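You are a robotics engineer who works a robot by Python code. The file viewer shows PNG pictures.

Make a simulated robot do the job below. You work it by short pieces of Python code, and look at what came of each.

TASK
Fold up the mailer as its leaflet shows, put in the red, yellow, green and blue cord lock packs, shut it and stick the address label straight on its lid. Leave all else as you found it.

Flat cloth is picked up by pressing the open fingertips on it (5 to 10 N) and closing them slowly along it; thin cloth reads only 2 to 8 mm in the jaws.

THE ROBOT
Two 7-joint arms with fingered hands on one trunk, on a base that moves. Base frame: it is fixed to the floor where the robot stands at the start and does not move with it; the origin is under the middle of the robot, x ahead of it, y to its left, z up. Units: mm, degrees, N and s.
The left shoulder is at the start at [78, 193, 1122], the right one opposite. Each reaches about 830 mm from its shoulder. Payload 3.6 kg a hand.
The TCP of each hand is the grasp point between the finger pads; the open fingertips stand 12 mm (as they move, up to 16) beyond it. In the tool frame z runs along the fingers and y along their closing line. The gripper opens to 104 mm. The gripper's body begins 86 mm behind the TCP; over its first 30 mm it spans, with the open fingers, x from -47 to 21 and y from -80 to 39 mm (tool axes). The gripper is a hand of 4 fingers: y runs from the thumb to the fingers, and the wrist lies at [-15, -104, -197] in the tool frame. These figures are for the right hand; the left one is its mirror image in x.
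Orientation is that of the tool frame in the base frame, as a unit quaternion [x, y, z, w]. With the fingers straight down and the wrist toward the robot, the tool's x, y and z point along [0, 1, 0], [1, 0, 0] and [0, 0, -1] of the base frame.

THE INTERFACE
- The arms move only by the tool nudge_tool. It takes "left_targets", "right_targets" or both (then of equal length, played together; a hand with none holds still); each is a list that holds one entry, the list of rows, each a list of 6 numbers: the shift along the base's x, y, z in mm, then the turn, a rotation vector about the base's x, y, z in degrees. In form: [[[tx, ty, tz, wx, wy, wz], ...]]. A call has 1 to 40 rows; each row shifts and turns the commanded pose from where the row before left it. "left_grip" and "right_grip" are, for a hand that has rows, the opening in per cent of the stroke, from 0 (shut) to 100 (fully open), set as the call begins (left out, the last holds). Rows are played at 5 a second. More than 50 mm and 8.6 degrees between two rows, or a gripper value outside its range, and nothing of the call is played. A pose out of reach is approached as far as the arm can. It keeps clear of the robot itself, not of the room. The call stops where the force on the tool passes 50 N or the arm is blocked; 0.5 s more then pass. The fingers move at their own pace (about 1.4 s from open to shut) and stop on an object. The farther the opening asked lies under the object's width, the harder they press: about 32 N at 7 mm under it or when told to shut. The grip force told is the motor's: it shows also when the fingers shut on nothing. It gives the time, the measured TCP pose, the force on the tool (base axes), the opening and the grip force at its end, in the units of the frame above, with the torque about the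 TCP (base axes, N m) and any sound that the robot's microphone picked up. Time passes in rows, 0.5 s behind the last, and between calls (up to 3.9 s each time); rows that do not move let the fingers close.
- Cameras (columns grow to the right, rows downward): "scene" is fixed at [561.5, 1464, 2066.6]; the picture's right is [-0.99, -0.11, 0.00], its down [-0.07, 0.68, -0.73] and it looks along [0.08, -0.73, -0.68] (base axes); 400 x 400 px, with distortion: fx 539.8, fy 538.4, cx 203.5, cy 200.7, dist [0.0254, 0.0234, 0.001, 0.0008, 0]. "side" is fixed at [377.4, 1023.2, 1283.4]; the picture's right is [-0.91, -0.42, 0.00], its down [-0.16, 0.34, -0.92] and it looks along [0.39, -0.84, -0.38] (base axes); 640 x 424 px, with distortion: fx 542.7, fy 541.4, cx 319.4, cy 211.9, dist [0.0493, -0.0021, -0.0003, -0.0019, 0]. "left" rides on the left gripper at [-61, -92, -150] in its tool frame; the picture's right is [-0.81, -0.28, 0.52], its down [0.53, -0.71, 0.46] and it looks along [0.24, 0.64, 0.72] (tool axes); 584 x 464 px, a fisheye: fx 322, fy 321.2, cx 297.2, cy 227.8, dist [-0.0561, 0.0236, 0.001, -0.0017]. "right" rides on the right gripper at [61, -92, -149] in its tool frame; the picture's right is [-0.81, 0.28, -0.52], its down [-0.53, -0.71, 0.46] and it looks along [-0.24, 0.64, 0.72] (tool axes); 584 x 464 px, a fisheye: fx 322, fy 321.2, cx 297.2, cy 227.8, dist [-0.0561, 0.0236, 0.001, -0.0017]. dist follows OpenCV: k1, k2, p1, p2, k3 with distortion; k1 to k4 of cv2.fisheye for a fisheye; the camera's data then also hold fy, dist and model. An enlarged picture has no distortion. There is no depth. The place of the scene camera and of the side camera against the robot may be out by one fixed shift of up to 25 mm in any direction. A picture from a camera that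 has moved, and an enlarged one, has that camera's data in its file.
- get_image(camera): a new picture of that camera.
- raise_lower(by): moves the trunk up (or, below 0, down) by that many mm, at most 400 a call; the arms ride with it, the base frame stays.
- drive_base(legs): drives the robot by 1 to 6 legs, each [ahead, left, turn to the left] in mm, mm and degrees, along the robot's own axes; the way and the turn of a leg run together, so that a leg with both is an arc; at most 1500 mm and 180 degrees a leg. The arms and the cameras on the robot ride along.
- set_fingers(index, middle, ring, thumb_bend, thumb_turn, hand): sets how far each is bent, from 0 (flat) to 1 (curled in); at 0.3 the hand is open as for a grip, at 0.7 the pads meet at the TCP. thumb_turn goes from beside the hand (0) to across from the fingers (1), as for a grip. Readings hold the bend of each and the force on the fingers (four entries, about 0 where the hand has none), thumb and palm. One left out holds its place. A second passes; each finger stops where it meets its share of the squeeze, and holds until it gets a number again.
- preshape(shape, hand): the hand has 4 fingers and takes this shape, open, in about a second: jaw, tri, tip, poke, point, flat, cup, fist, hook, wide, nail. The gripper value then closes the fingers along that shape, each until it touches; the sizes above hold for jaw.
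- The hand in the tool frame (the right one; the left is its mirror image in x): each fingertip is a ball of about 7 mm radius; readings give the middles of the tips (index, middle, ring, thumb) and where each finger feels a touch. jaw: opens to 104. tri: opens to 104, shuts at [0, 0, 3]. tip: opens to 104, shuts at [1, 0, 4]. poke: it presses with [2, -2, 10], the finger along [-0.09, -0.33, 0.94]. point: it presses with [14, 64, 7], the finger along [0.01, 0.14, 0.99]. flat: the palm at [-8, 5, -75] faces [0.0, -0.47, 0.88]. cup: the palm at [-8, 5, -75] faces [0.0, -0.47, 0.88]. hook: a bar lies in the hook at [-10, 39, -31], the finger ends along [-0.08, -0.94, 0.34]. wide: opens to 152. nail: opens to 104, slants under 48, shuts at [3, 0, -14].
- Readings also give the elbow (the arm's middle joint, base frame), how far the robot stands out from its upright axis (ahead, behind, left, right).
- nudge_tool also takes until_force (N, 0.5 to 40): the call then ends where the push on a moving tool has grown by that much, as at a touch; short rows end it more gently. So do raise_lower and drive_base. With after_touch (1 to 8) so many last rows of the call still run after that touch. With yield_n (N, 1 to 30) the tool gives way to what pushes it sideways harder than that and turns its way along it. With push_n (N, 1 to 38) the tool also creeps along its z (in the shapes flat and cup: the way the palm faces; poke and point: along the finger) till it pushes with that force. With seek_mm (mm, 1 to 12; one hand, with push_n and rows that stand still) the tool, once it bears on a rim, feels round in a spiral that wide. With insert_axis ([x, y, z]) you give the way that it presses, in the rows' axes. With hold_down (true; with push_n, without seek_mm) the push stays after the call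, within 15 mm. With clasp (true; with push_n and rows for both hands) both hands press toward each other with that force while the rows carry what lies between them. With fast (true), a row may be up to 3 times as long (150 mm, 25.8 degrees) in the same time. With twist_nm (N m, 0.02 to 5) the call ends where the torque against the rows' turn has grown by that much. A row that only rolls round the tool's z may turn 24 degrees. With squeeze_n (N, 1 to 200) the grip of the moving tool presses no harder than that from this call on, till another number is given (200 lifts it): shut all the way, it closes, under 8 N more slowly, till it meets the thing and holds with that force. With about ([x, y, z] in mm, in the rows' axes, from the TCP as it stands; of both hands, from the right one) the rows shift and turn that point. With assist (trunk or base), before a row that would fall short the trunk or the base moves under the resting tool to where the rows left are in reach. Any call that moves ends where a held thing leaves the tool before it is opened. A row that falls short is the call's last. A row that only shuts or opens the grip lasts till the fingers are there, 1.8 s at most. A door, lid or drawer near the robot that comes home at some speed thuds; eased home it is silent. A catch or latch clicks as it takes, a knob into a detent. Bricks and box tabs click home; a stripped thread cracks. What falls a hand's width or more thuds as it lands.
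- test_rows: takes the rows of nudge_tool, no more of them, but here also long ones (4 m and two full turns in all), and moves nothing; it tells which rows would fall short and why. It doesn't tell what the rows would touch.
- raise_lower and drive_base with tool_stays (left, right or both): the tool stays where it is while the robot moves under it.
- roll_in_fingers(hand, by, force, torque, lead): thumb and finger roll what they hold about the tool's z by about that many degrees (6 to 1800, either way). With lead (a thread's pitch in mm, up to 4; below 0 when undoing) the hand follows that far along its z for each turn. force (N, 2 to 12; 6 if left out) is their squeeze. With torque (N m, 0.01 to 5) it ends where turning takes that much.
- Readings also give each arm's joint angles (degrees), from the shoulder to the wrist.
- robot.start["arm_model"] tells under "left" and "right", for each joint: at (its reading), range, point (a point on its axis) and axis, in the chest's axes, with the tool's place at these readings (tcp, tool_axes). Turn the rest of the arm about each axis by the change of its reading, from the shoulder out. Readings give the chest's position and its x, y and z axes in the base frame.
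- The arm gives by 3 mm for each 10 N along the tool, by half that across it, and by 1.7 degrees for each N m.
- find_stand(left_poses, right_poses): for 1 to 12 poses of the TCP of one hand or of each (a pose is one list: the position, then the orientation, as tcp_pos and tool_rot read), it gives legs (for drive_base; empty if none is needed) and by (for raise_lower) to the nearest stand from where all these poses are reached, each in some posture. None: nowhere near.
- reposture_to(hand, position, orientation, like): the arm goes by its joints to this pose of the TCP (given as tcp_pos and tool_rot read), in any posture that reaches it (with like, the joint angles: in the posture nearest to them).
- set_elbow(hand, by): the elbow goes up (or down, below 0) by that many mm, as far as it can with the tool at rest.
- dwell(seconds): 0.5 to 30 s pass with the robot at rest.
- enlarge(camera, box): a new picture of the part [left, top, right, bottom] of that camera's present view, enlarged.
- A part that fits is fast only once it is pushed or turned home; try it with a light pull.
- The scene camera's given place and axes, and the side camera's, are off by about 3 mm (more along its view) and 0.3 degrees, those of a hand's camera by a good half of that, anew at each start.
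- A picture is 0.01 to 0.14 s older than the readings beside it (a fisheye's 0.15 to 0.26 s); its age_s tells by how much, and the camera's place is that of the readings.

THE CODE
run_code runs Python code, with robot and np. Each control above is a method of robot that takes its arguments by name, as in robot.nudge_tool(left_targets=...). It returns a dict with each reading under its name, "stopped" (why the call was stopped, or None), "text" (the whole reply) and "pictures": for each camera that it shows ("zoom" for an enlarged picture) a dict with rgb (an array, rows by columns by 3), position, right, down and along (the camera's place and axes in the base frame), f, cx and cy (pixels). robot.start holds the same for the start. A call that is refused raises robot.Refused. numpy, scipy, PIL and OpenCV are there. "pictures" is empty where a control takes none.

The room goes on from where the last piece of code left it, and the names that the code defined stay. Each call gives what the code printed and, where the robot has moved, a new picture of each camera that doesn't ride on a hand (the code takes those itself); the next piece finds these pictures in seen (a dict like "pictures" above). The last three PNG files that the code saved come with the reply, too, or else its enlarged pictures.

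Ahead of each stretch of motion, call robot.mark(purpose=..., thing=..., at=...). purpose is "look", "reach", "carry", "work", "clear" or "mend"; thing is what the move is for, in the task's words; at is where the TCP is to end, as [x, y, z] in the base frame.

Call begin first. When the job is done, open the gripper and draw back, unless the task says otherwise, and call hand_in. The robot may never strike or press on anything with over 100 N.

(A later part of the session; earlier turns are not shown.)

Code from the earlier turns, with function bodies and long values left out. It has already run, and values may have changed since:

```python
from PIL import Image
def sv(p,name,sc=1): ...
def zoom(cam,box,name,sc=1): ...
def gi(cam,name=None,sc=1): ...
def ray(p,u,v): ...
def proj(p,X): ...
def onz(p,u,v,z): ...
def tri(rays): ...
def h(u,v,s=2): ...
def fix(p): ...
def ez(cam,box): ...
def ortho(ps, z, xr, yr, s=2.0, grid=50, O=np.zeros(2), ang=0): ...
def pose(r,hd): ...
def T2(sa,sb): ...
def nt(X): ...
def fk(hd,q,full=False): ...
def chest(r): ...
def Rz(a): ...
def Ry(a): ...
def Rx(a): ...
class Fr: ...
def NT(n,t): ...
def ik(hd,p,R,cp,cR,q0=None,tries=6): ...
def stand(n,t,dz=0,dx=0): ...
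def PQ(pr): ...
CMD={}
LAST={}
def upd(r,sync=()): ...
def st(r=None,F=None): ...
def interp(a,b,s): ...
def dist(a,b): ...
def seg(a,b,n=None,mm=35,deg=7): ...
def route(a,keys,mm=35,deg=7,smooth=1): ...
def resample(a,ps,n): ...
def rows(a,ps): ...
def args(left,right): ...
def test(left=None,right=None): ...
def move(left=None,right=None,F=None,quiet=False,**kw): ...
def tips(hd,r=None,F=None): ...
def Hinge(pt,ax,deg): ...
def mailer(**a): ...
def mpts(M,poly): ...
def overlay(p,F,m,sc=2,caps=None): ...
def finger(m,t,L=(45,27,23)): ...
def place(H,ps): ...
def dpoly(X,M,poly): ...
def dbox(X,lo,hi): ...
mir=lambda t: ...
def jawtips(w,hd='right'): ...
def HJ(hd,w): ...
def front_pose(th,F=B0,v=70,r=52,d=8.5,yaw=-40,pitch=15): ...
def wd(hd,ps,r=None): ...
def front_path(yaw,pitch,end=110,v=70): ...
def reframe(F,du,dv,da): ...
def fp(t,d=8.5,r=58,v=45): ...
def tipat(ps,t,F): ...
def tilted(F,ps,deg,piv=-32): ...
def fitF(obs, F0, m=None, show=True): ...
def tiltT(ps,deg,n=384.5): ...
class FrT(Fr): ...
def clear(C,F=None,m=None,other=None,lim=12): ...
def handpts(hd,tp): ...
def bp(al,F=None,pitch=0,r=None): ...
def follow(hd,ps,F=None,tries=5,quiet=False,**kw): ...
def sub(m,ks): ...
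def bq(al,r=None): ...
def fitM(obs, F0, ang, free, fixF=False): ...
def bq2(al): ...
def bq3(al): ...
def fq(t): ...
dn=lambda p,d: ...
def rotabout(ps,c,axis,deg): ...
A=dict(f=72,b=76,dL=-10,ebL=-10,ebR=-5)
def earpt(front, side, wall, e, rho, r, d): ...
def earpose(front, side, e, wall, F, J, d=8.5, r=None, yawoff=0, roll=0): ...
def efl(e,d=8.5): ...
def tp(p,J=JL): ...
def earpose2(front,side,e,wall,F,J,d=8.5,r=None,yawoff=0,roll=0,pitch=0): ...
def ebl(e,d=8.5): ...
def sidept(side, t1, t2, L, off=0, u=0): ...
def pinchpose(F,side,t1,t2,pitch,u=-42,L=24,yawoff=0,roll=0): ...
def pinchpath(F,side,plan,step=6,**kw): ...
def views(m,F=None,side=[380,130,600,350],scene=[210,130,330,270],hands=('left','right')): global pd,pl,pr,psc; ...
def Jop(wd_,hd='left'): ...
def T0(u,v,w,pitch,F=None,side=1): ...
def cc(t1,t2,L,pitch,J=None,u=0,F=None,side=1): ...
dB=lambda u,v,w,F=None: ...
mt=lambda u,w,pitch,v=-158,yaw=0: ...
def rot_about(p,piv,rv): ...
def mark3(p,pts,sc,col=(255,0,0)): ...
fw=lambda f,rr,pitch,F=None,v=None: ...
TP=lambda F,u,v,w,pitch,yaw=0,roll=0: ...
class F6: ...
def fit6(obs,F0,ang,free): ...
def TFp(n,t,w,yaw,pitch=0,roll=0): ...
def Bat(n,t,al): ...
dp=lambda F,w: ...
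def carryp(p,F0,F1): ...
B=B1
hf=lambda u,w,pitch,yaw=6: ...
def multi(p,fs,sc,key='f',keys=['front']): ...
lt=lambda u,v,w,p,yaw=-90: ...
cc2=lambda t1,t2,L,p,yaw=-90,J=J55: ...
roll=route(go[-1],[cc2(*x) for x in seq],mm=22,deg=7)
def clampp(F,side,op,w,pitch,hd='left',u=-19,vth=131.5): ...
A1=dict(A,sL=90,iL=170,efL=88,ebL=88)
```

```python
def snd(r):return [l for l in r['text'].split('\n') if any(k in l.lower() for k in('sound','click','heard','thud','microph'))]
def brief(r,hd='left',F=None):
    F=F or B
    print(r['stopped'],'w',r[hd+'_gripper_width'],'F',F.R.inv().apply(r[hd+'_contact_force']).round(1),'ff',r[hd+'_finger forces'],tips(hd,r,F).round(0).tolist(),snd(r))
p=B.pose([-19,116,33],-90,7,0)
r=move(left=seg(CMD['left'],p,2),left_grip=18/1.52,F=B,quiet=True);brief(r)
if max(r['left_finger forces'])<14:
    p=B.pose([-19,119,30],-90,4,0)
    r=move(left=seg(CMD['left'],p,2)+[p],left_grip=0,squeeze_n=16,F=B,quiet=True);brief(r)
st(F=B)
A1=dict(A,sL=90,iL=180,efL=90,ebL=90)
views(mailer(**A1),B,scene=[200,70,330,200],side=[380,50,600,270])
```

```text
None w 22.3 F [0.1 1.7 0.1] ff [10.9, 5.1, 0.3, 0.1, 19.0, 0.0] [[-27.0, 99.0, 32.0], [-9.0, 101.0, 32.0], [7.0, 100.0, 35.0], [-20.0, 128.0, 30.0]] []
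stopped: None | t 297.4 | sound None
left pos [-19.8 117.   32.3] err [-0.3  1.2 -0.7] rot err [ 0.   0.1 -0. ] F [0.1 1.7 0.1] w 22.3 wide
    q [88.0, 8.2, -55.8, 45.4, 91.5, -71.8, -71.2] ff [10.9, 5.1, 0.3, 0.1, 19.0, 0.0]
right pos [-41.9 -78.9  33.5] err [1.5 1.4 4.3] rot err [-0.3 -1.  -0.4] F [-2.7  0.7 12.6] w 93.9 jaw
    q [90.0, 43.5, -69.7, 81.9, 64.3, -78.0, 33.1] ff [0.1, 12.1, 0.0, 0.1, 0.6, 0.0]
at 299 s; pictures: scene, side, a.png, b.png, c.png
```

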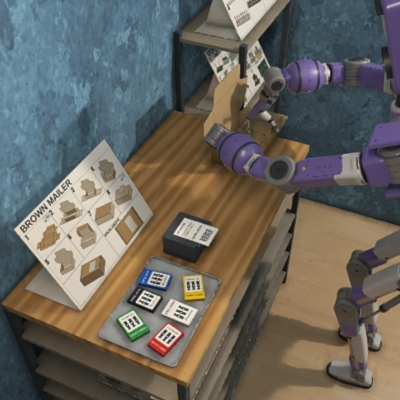

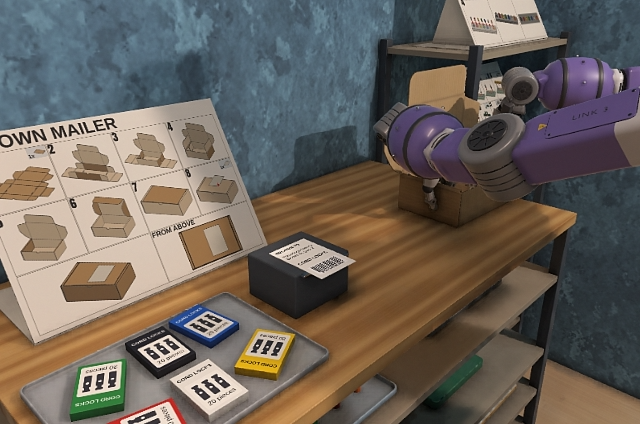

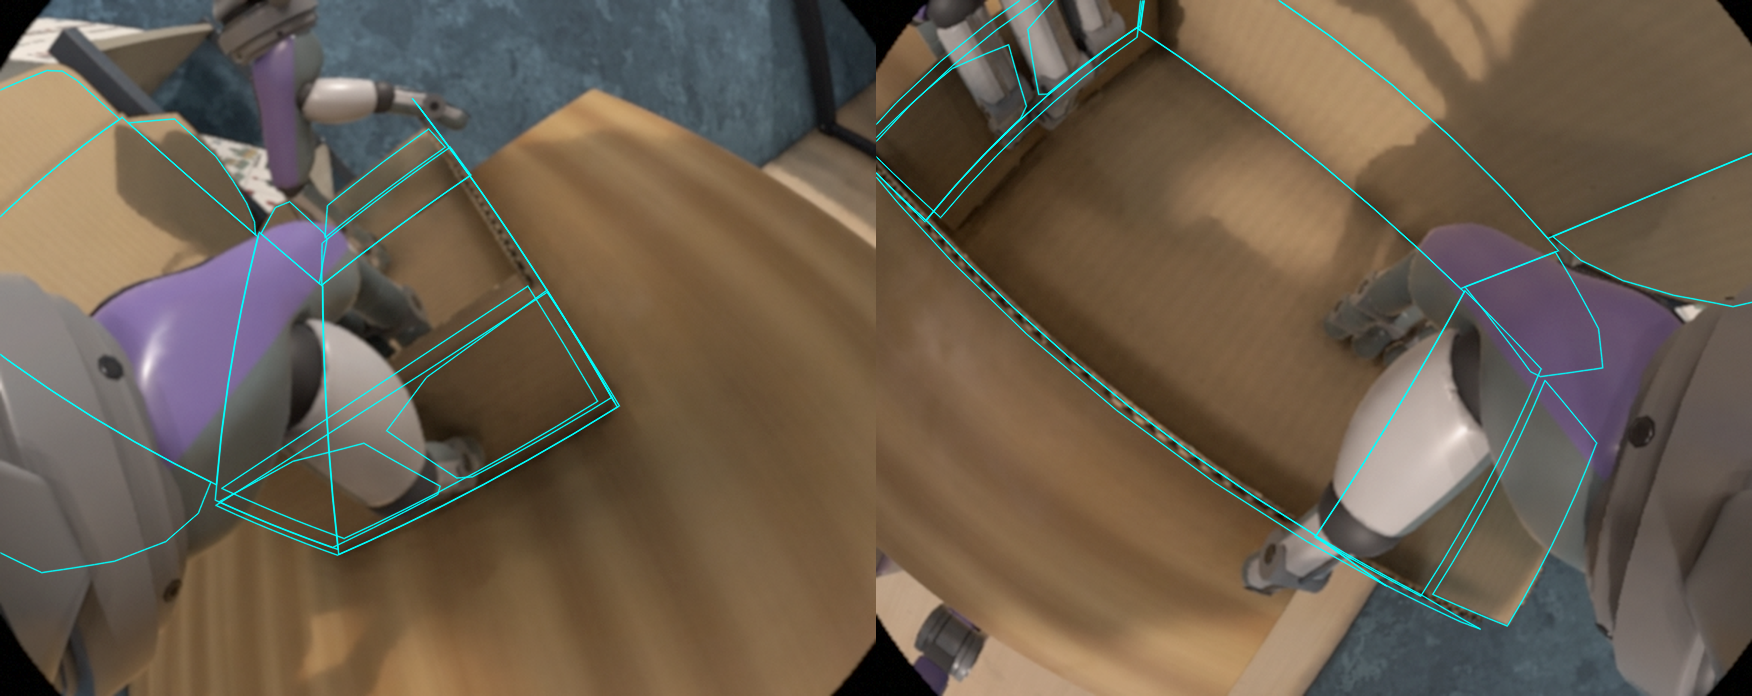

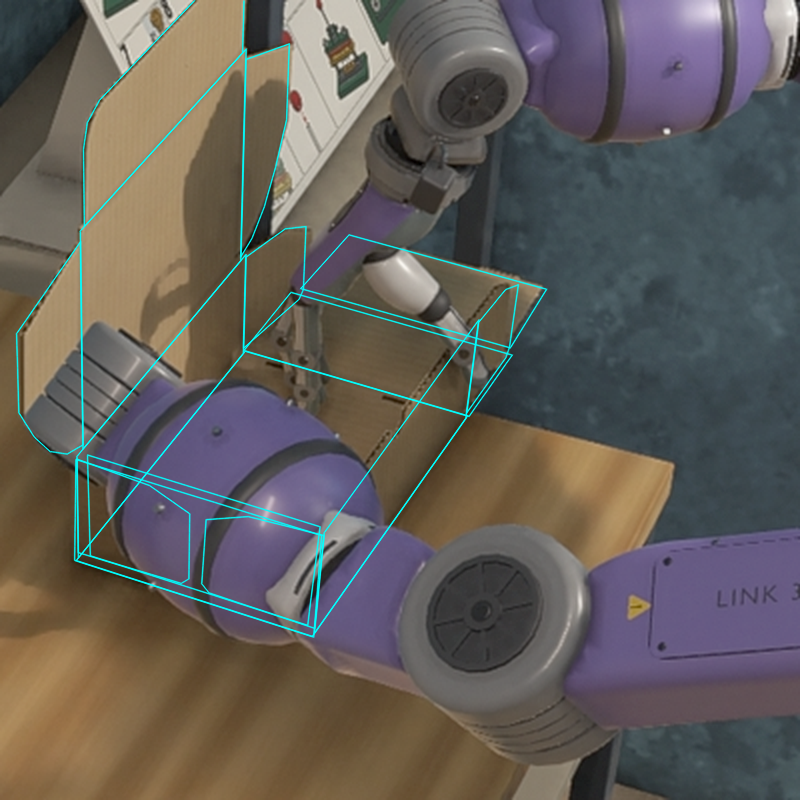

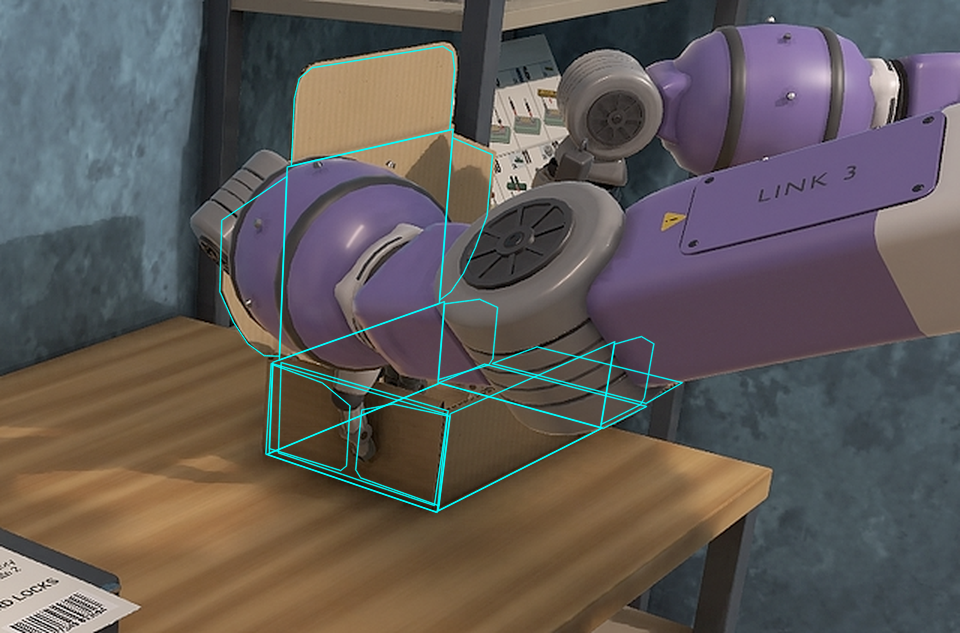

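```python
z1=ez('right',[0,0,230,200]);z2=ez('left',[230,130,430,330])
print(z1['rgb'].shape)
def boost(p,g=0.6):
    a=p['rgb'].astype(float)/255;a=(a/np.percentile(a,99))**g
    return Image.fromarray((np.clip(a,0,1)*255).astype('uint8'))
boost(z1).save('a.png');boost(z2).save('b.png');overlay(z1,B,mailer(**A1),1).save('c.png')
print(LAST['r']['left_touch'])
```

```text
(584, 584, 3)
[[-7.0, 12.7, 3.2], [10.3, 13.1, 2.5], None, [0.1, -5.5, 1.0]]
at 301 s; pictures: a.png, b.png, c.png
```

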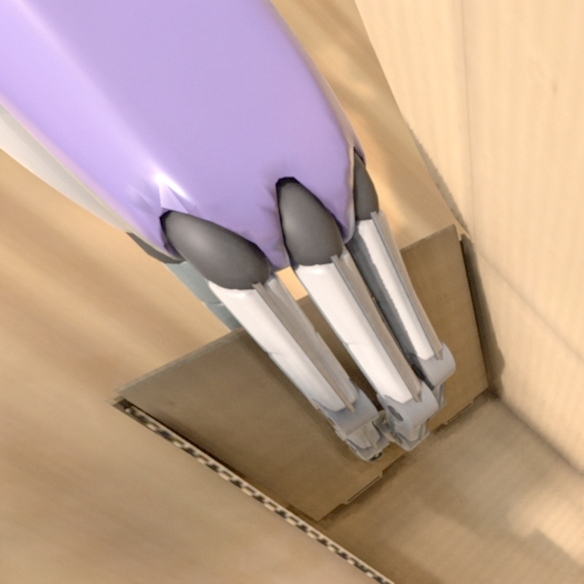

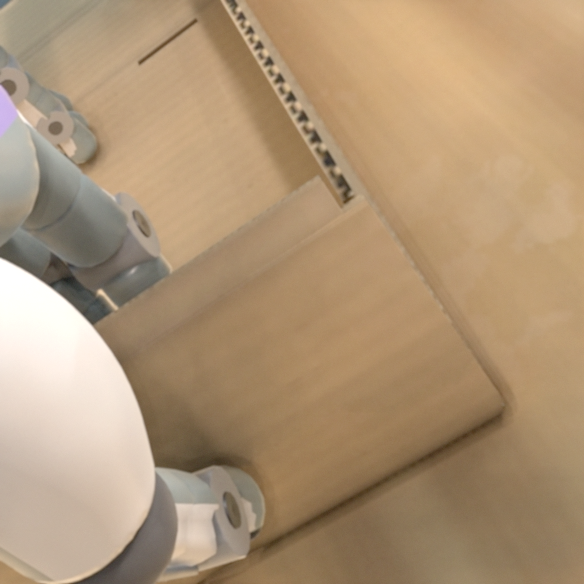

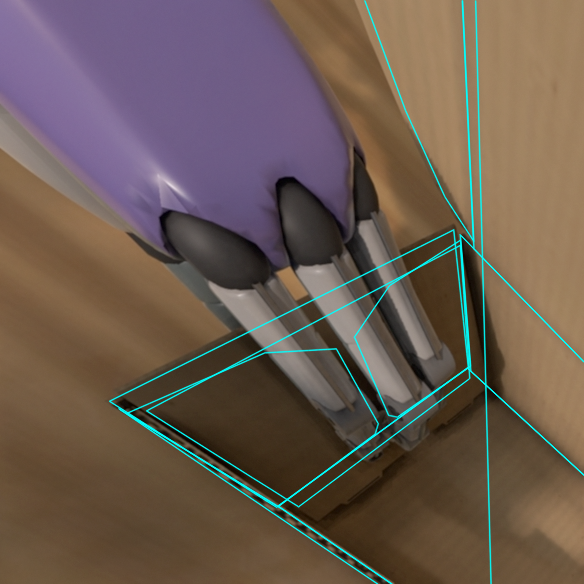

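```python
p=B.pose([-19,119.5,29],-90,4,0)
r=move(left=seg(CMD['left'],p,2)+[p,p],left_grip=0,squeeze_n=28,F=B,quiet=True);brief(r)
print(r['left_touch'])
z1=ez('right',[0,0,230,200]);z2=ez('left',[230,130,430,330])
boost(z1).save('a.png');boost(z2).save('b.png');overlay(z1,B,mailer(**A1),1).save('c.png')
```

```text
None w 14.2 F [ 0.6 -0.1  2.6] ff [13.2, 6.6, 2.1, 0.0, 21.9, 0.0] [[-26.0, 107.0, 28.0], [-8.0, 107.0, 29.0], [8.0, 106.0, 31.0], [-18.0, 126.0, 28.0]] []
[[-8.2, 7.9, 3.0], [11.3, 7.8, 2.5], [27.1, 8.1, -1.4], [0.2, -4.1, 0.8]]
at 302 s; pictures: scene, side, a.png, b.png, c.png
```

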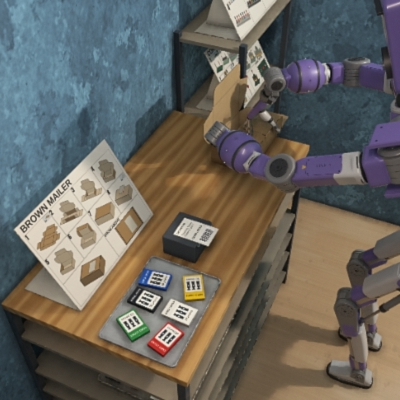

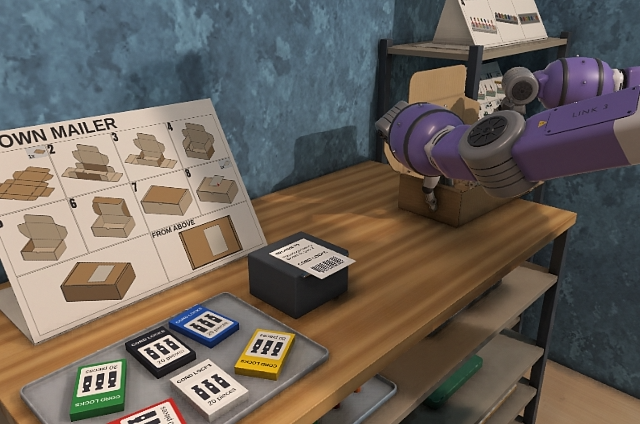

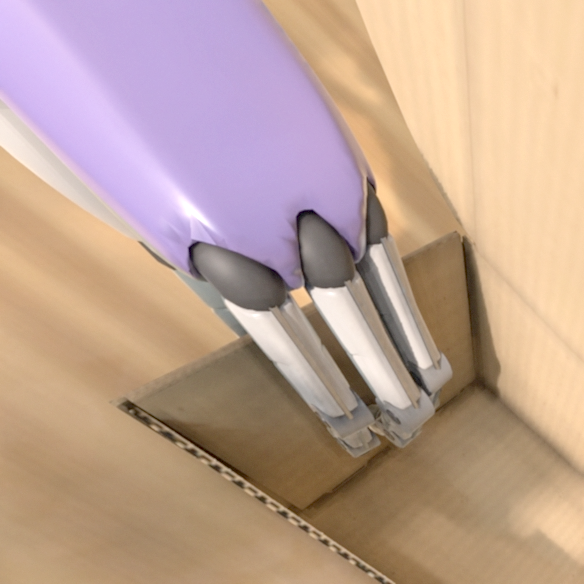

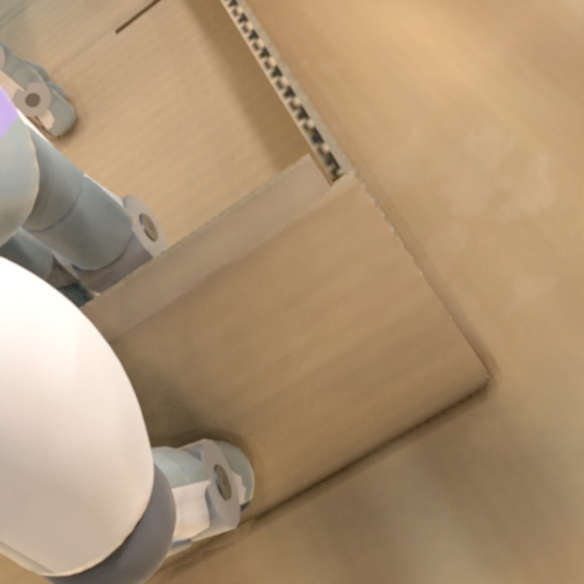

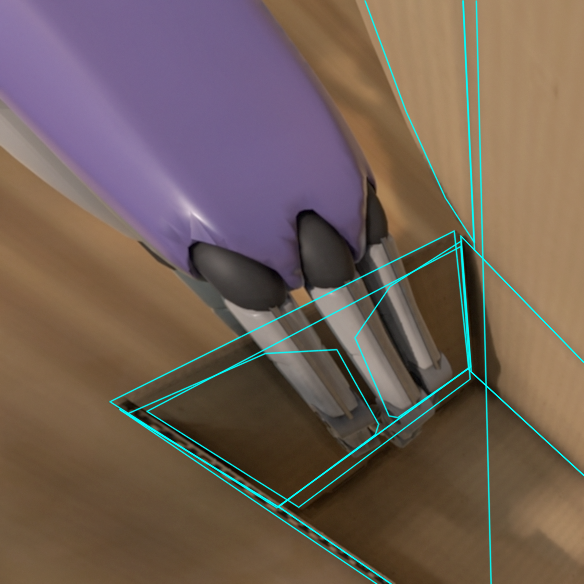

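```python
print(LAST['r']['text'])
z1=ez('right',[40,40,200,170]);boost(z1).resize((1000,1000),Image.LANCZOS).save('a.png')
```

```text
time_s: 301.9
left_tcp_pos: [599.9, -54.1, 853.8]
left_tool_rot: [0.982, -0.186, -0.008, 0.037]
left_contact_force: [0.5, -0.3, 2.6]
left_mean force: [1.12, 0.25, 2.36]
left_ft_torque: [0.01, 0.0, -0.02]
left_gripper_width: 14.2
left_finger_force: 27.9
left_shape: wide
left_bend: [0.68, 0.67, 0.67, 0.66, 1.0]
left_finger forces: [13.2, 6.6, 2.1, 0.0, 21.9, 0.0]
left_fingertips: [[-8.2, 11.6, 3.3], [10.7, 12.3, 2.1], [26.3, 13.0, -0.4], [-0.1, -7.2, 1.3]]
left_touch: [[-8.2, 7.9, 3.0], [11.3, 7.8, 2.5], [27.1, 8.1, -1.4], [0.2, -4.1, 0.8]]
left_joint angles: [88.8, 7.7, -57.2, 45.0, 89.8, -72.2, -70.0]
left_elbow: [447.6, 248.2, 1064.9]
right_tcp_pos: [505.9, -230.2, 857.5]
right_tool_rot: [0.779, 0.592, -0.125, -0.164]
right_contact_force: [-3.1, 1.3, 12.9]
right_mean force: [-3.2, 1.36, 12.59]
right_ft_torque: [-0.23, -0.5, 0.01]
right_gripper_width: 96.7
right_finger_force: 0.1
right_shape: jaw
right_bend: [0.3, 0.3, 0.3, 0.35, 0.97]
right_finger forces: [0.0, 12.1, 0.0, 0.1, 1.2, 0.0]
right_fingertips: [[6.0, 58.1, 2.8], [-10.8, 58.7, 4.0], [-26.6, 60.0, -0.2], [-0.3, -58.5, 1.5]]
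right_touch: [-, [-9.1, 61.7, 11.3], -, [1.2, -45.0, -20.8]]
right_joint angles: [90.0, 43.5, -69.7, 81.9, 64.3, -78.0, 33.1]
right_elbow: [201.8, -298.3, 1097.0]
left joints allow a turn about the tool's z of: [10.0, -170.0]
trunk travel left (down, up): [-425.0, 111.0]
robot x, y, heading: [50.0, 162.6, -18.5]
stands out: [658.0, 260.0, 289.0, 462.0]
chest position: [94.8, 145.9, 1202.1]
chest axes: [[0.8531, -0.2841, -0.4377], [0.3158, 0.9488, -0.0003], [0.4154, -0.138, 0.8991]]
at 302 s; pictures: a.png
```

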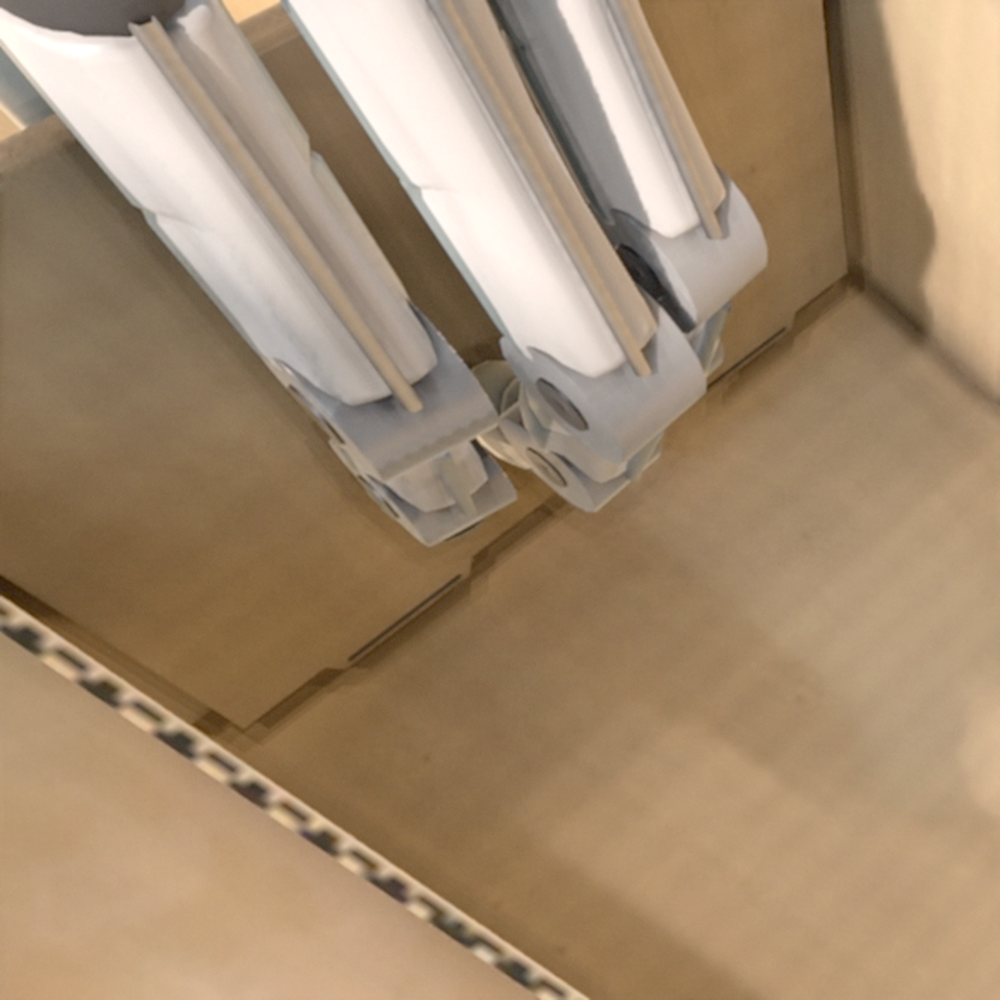

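```python
p=B.pose([-19,120.5,29],-90,4,0)
r=move(left=seg(CMD['left'],p,2)+[p,p],left_grip=0,squeeze_n=200,F=B,quiet=True);brief(r)
print(r['left_touch'],r['left_finger_force'],set(r.keys())-set(LAST['r'].keys()),r['text'][:200])
z1=ez('right',[40,40,200,170]);boost(z1).resize((1000,1000),Image.LANCZOS).save('a.png')
```

```text
None w 10.9 F [0.5 1.6 0.7] ff [15.2, 7.2, 2.9, 0.0, 26.2, 0.0] [[-25.0, 111.0, 27.0], [-8.0, 110.0, 27.0], [8.0, 108.0, 31.0], [-19.0, 129.0, 28.0]] []
[[-6.4, 6.4, 2.7], [10.4, 7.1, 1.9], [26.9, 7.4, -0.4], [-1.0, -3.4, 0.6]] 31.8 set() time_s: 303.2
left_tcp_pos: [600.7, -52.1, 852.8]
left_tool_rot: [0.982, -0.186, -0.009, 0.037]
left_contact_force: [1.0, 1.3, 0.7]
left_mean force: [0.85, 1.1, 1.02]
left_ft_torque: [0.02, 0.0, 0.0]
at 304 s; pictures: scene, side, a.png
```

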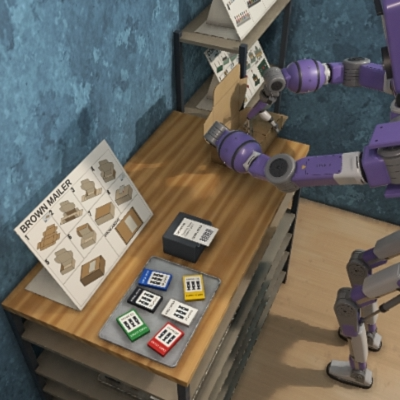

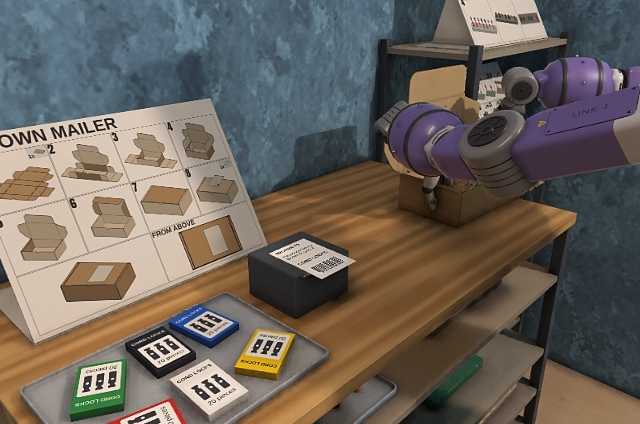

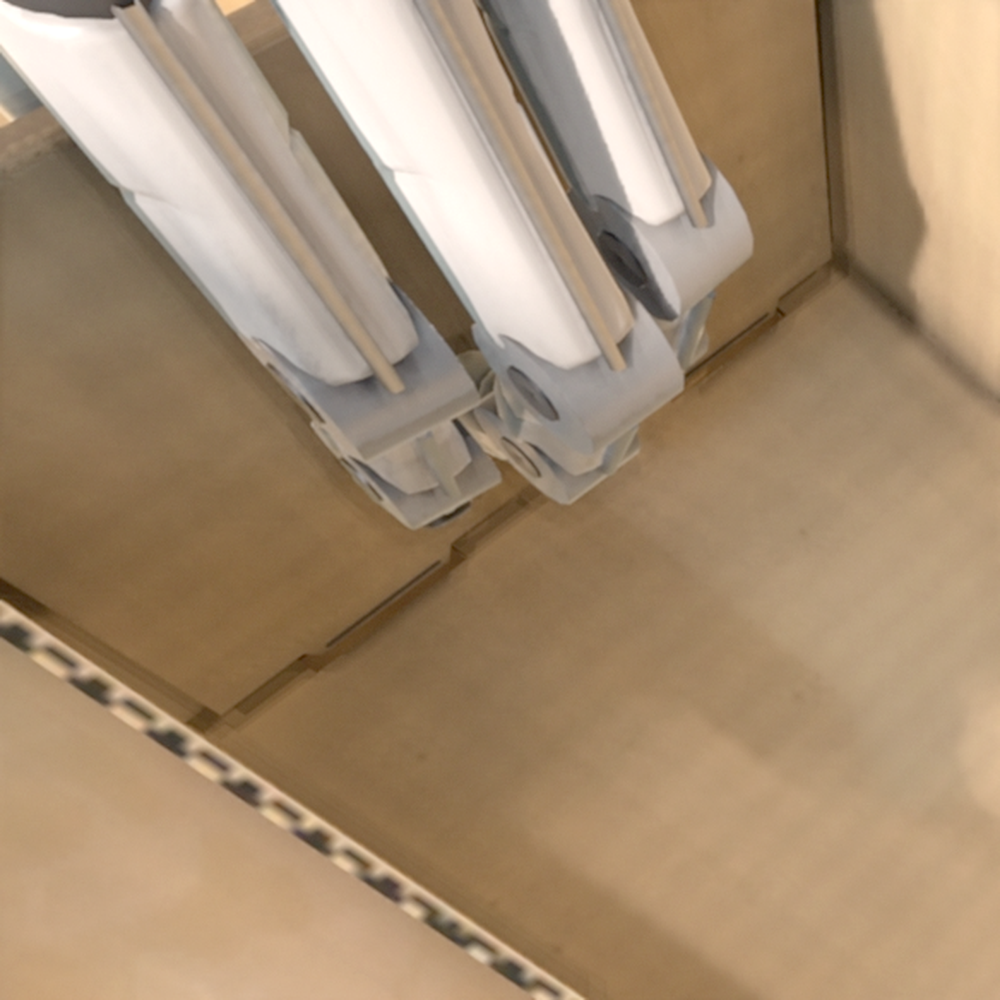

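```python
p=B.pose([-19,118,29],-90,4,0)
r=move(left=seg(CMD['left'],p,2)+[p],left_grip=24/1.52,F=B,quiet=True);brief(r)
print(r['left_touch'],r['left_finger_force'],r['text'][:100], r['text'][-300:])
z1=ez('right',[40,40,200,170]);boost(z1).resize((1000,1000),Image.LANCZOS).save('a.png')
```

```text
None w 22.9 F [-0.3 -1.4  0.4] ff [0.7, 0.5, 0.1, 0.0, 0.0, 0.0] [[-25.0, 99.0, 24.0], [-8.0, 99.0, 25.0], [9.0, 98.0, 29.0], [-19.0, 139.0, 23.0]] []
[[-6.3, 14.1, 5.6], [10.8, 13.4, 5.0], None, None] 0.1 time_s: 307.7
left_tcp_pos: [599.6, -53.9, 850.8]
left_tool_rot: [0.982, -0.186, -0.008, 0.037]
left n about the tool's z of: [10.0, -170.0]
trunk travel left (down, up): [-425.0, 111.0]
robot x, y, heading: [49.9, 162.6, -18.5]
stands out: [658.0, 260.0, 288.0, 462.0]
chest position: [94.9, 145.8, 1202.0]
chest axes: [[0.853, -0.2841, -0.4378], [0.3158, 0.9488, -0.0002], [0.4155, -0.1381, 0.8991]]
at 308 s; pictures: scene, side, a.png
```

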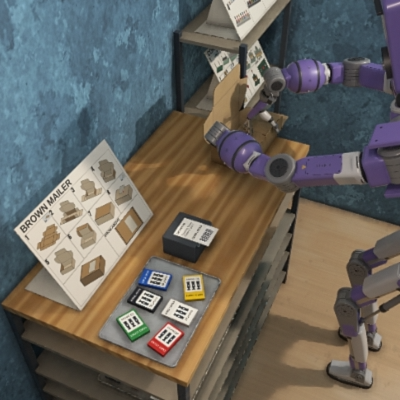

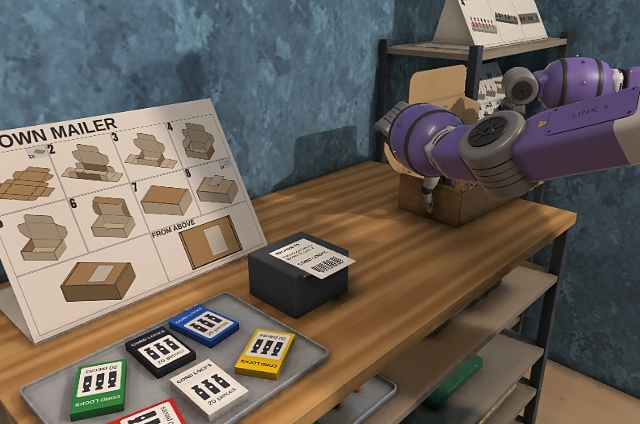

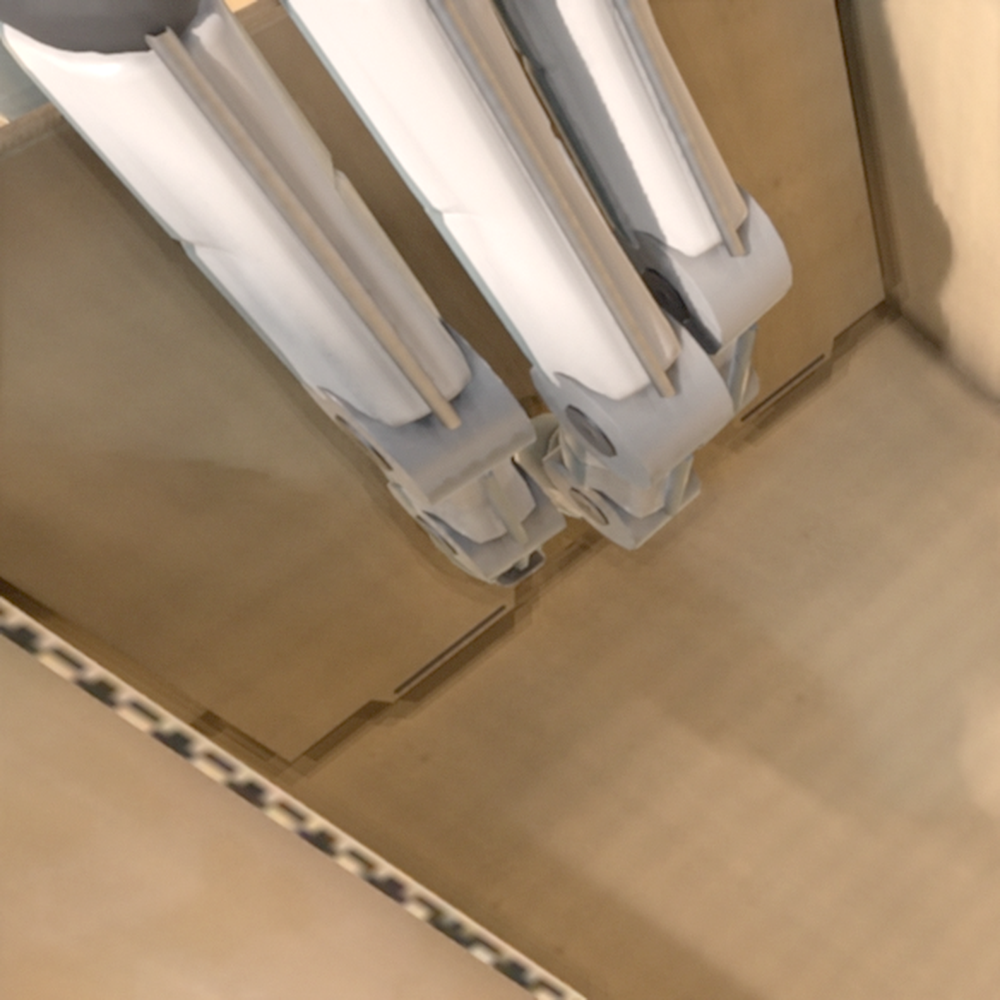

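```python
def onplane(p,x,y,s,axis,val,F=None):
    F=F or B
    o,d=ray(p,*h(x,y,s));o=F.inv(o);d=F.R.inv().apply(d);return o+d*(val-o[axis])/d[axis]
s=1000/584
print('cam',B.inv(z1['position']))
print('pinched: slot edge',onplane(z1,312,669,s,2,0),onplane(z1,460,557,s,2,0),onplane(z1,783,315,s,2,0),onplane(z1,692,391,s,2,0))
for nm,(x,y),u in[('pinched fc',(218,714),-71),('pinched bc',(830,262),71),('now fc',(290,762),-71),('now bc',(884,298),71)]:
    print(nm,onplane(z1,x,y,s,0,u),[onplane(z1,x,y,s,2,w).round(1) for w in(0,3,6)])
z2=ez('left',[290,150,430,290]);boost(z2).resize((1000,1000),Image.LANCZOS).save('a.png')
z3=ez('side',[390,160,490,240]);boost(z3).resize((1200,int(1200*z3['rgb'].shape[0]/z3['rgb'].shape[1])),Image.LANCZOS).save('b.png')
z4=ez('right',[0,0,230,200]);boost(z4).resize((1168,1168),Image.LANCZOS).save('c.png')
```

```text
cam [-72.  -22.5 208.3]
pinched: slot edge [-56.7 113.2  -0. ] [-25.8 113.3   0. ] [ 55.7 113.2   0. ] [ 29.2 112.1   0. ]
pinched fc [ -71.  188. -108.] [array([-71.3, 116.1,   0. ]), array([-71.4, 114.1,   3. ]), array([-71.4, 112.1,   6. ])]
pinched bc [ 71.  114.    2.7] [array([ 72.9, 115.8,   0. ]), array([ 70.8, 113.8,   3. ]), array([ 68.7, 111.8,   6. ])]
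now fc [-71.  115.4 -18.3] [array([-71.1, 104.3,   0. ]), array([-71.1, 102.5,   3. ]), array([-71.1, 100.6,   6. ])]
now bc [ 71.  100.6   6.2] [array([ 75.4, 104.4,   0. ]), array([ 73.2, 102.5,   3. ]), array([ 71.1, 100.7,   6. ])]
at 313 s; pictures: a.png, b.png, c.png
```

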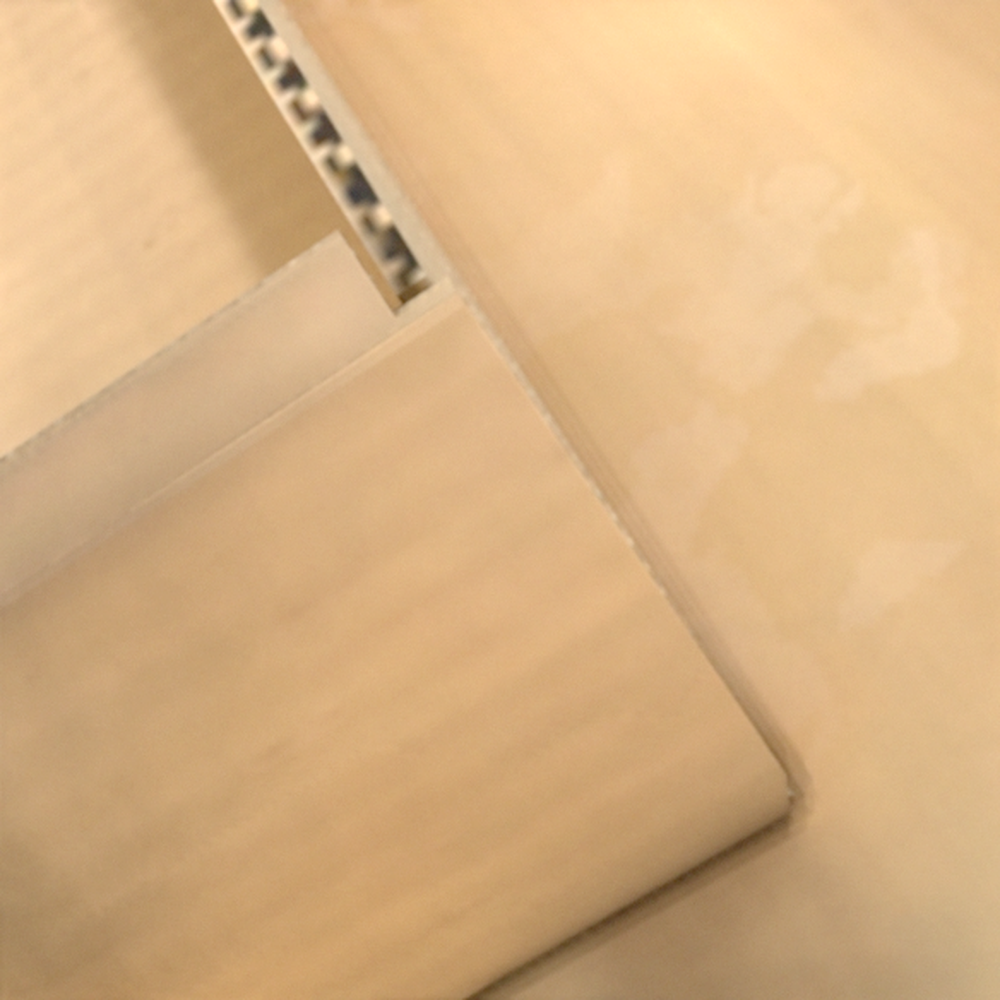

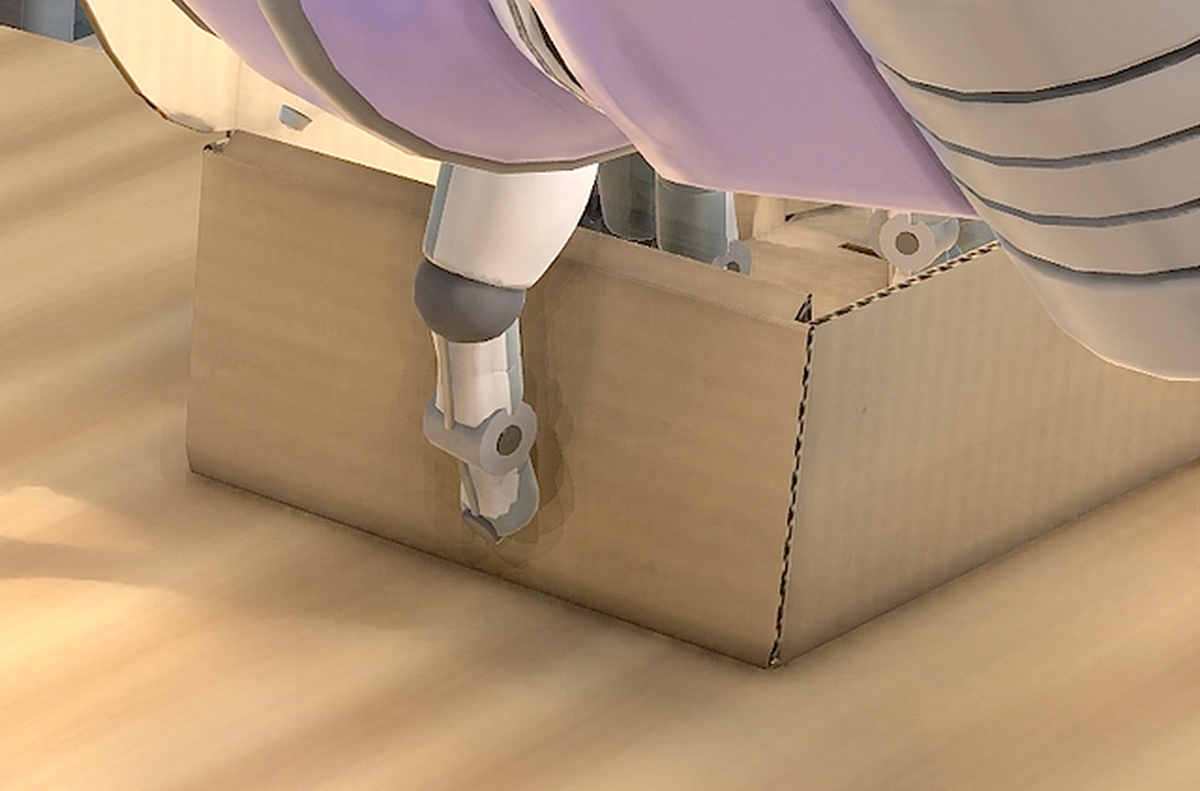

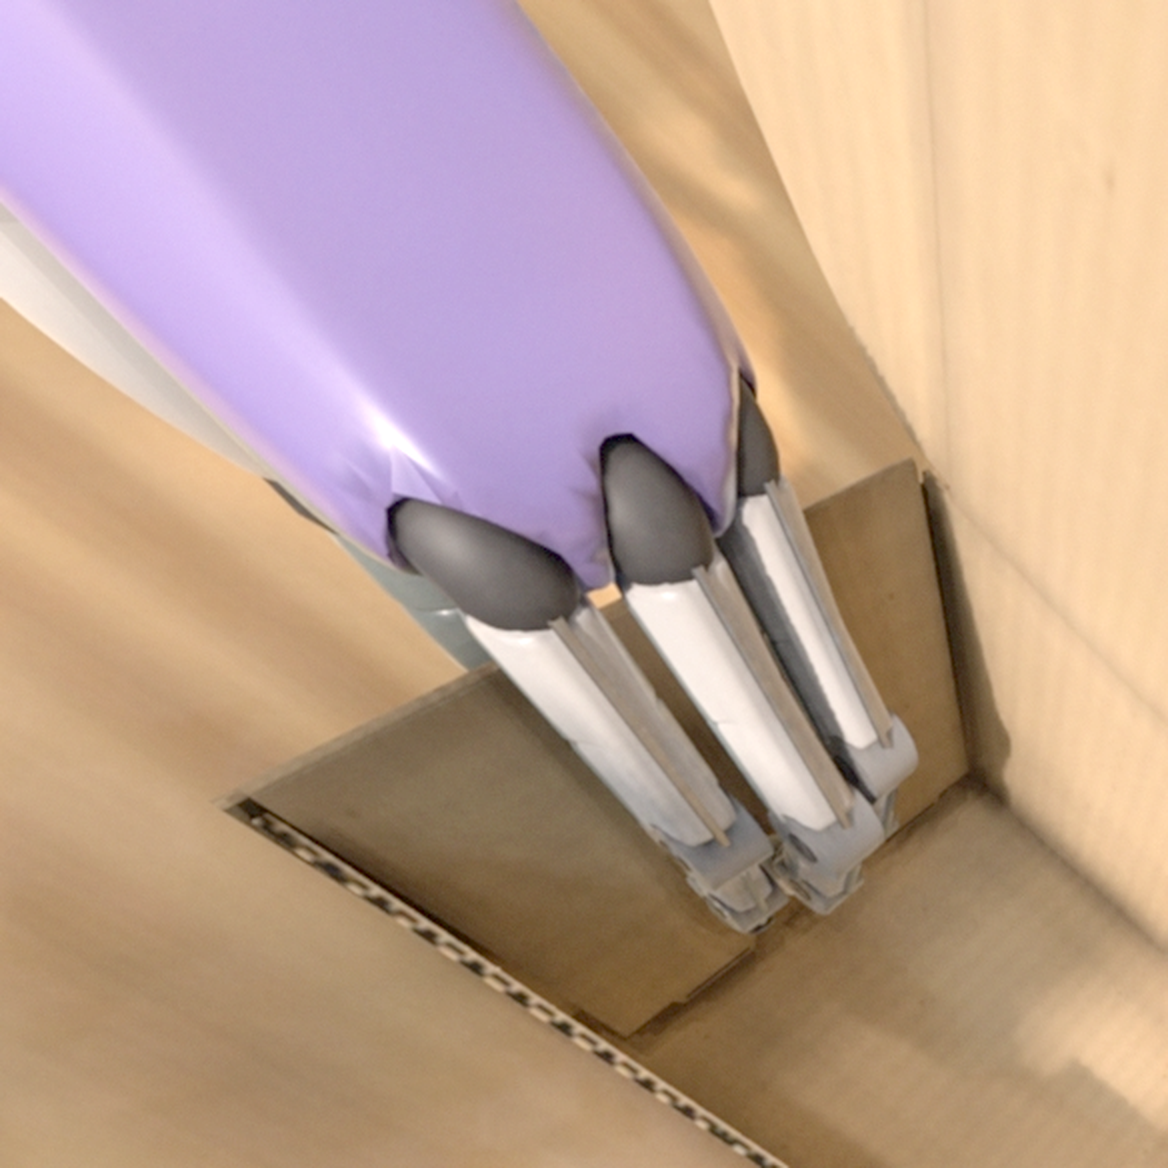

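```python
p=B.pose([-19,119.5,29],-90,4,0)
r=move(left=seg(CMD['left'],p,1)+[p,p],left_grip=0,F=B,quiet=True);brief(r)
p2=B.pose([-19,119.5,21],-90,4,0)
r=move(left=seg(CMD['left'],p2,4),F=B,quiet=True);brief(r)
print(r['left_touch'],r['text'][:100], r['text'][-200:])
z1=ez('right',[40,40,200,170]);boost(z1).resize((1000,1000),Image.LANCZOS).save('a.png')
z3=ez('side',[390,160,490,240]);boost(z3).resize((1200,int(1200*z3['rgb'].shape[0]/z3['rgb'].shape[1])),Image.LANCZOS).save('b.png')
```

```text
None w 14.2 F [-0.2  5.1 -0.5] ff [8.4, 3.5, 0.9, 0.0, 17.6, 0.1] [[-24.0, 107.0, 24.0], [-7.0, 108.0, 25.0], [9.0, 106.0, 29.0], [-18.0, 126.0, 25.0]] []
None w 11.5 F [-2.4  6.8  9.3] ff [14.2, 5.7, 3.8, 0.1, 30.2, 0.0] [[-27.0, 107.0, 23.0], [-8.0, 108.0, 22.0], [8.0, 108.0, 26.0], [-20.0, 126.0, 22.0]] []
[[-8.1, 9.5, 3.0], [11.0, 9.8, 1.4], [26.9, 9.6, -1.1], [-0.7, 0.7, 2.6]] time_s: 318.0
left_tcp_pos: [600.0, -50.8, 848.1]
left_tool_rot: [0.982, -0.186, -0.007, 0.036]
left ding: [49.9, 162.7, -18.5]
stands out: [658.0, 260.0, 289.0, 461.0]
chest position: [93.6, 147.5, 1201.8]
chest axes: [[0.8534, -0.2844, -0.4369], [0.3158, 0.9488, -0.0008], [0.4148, -0.1373, 0.8995]]
at 318 s; pictures: scene, side, a.png, b.png
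```

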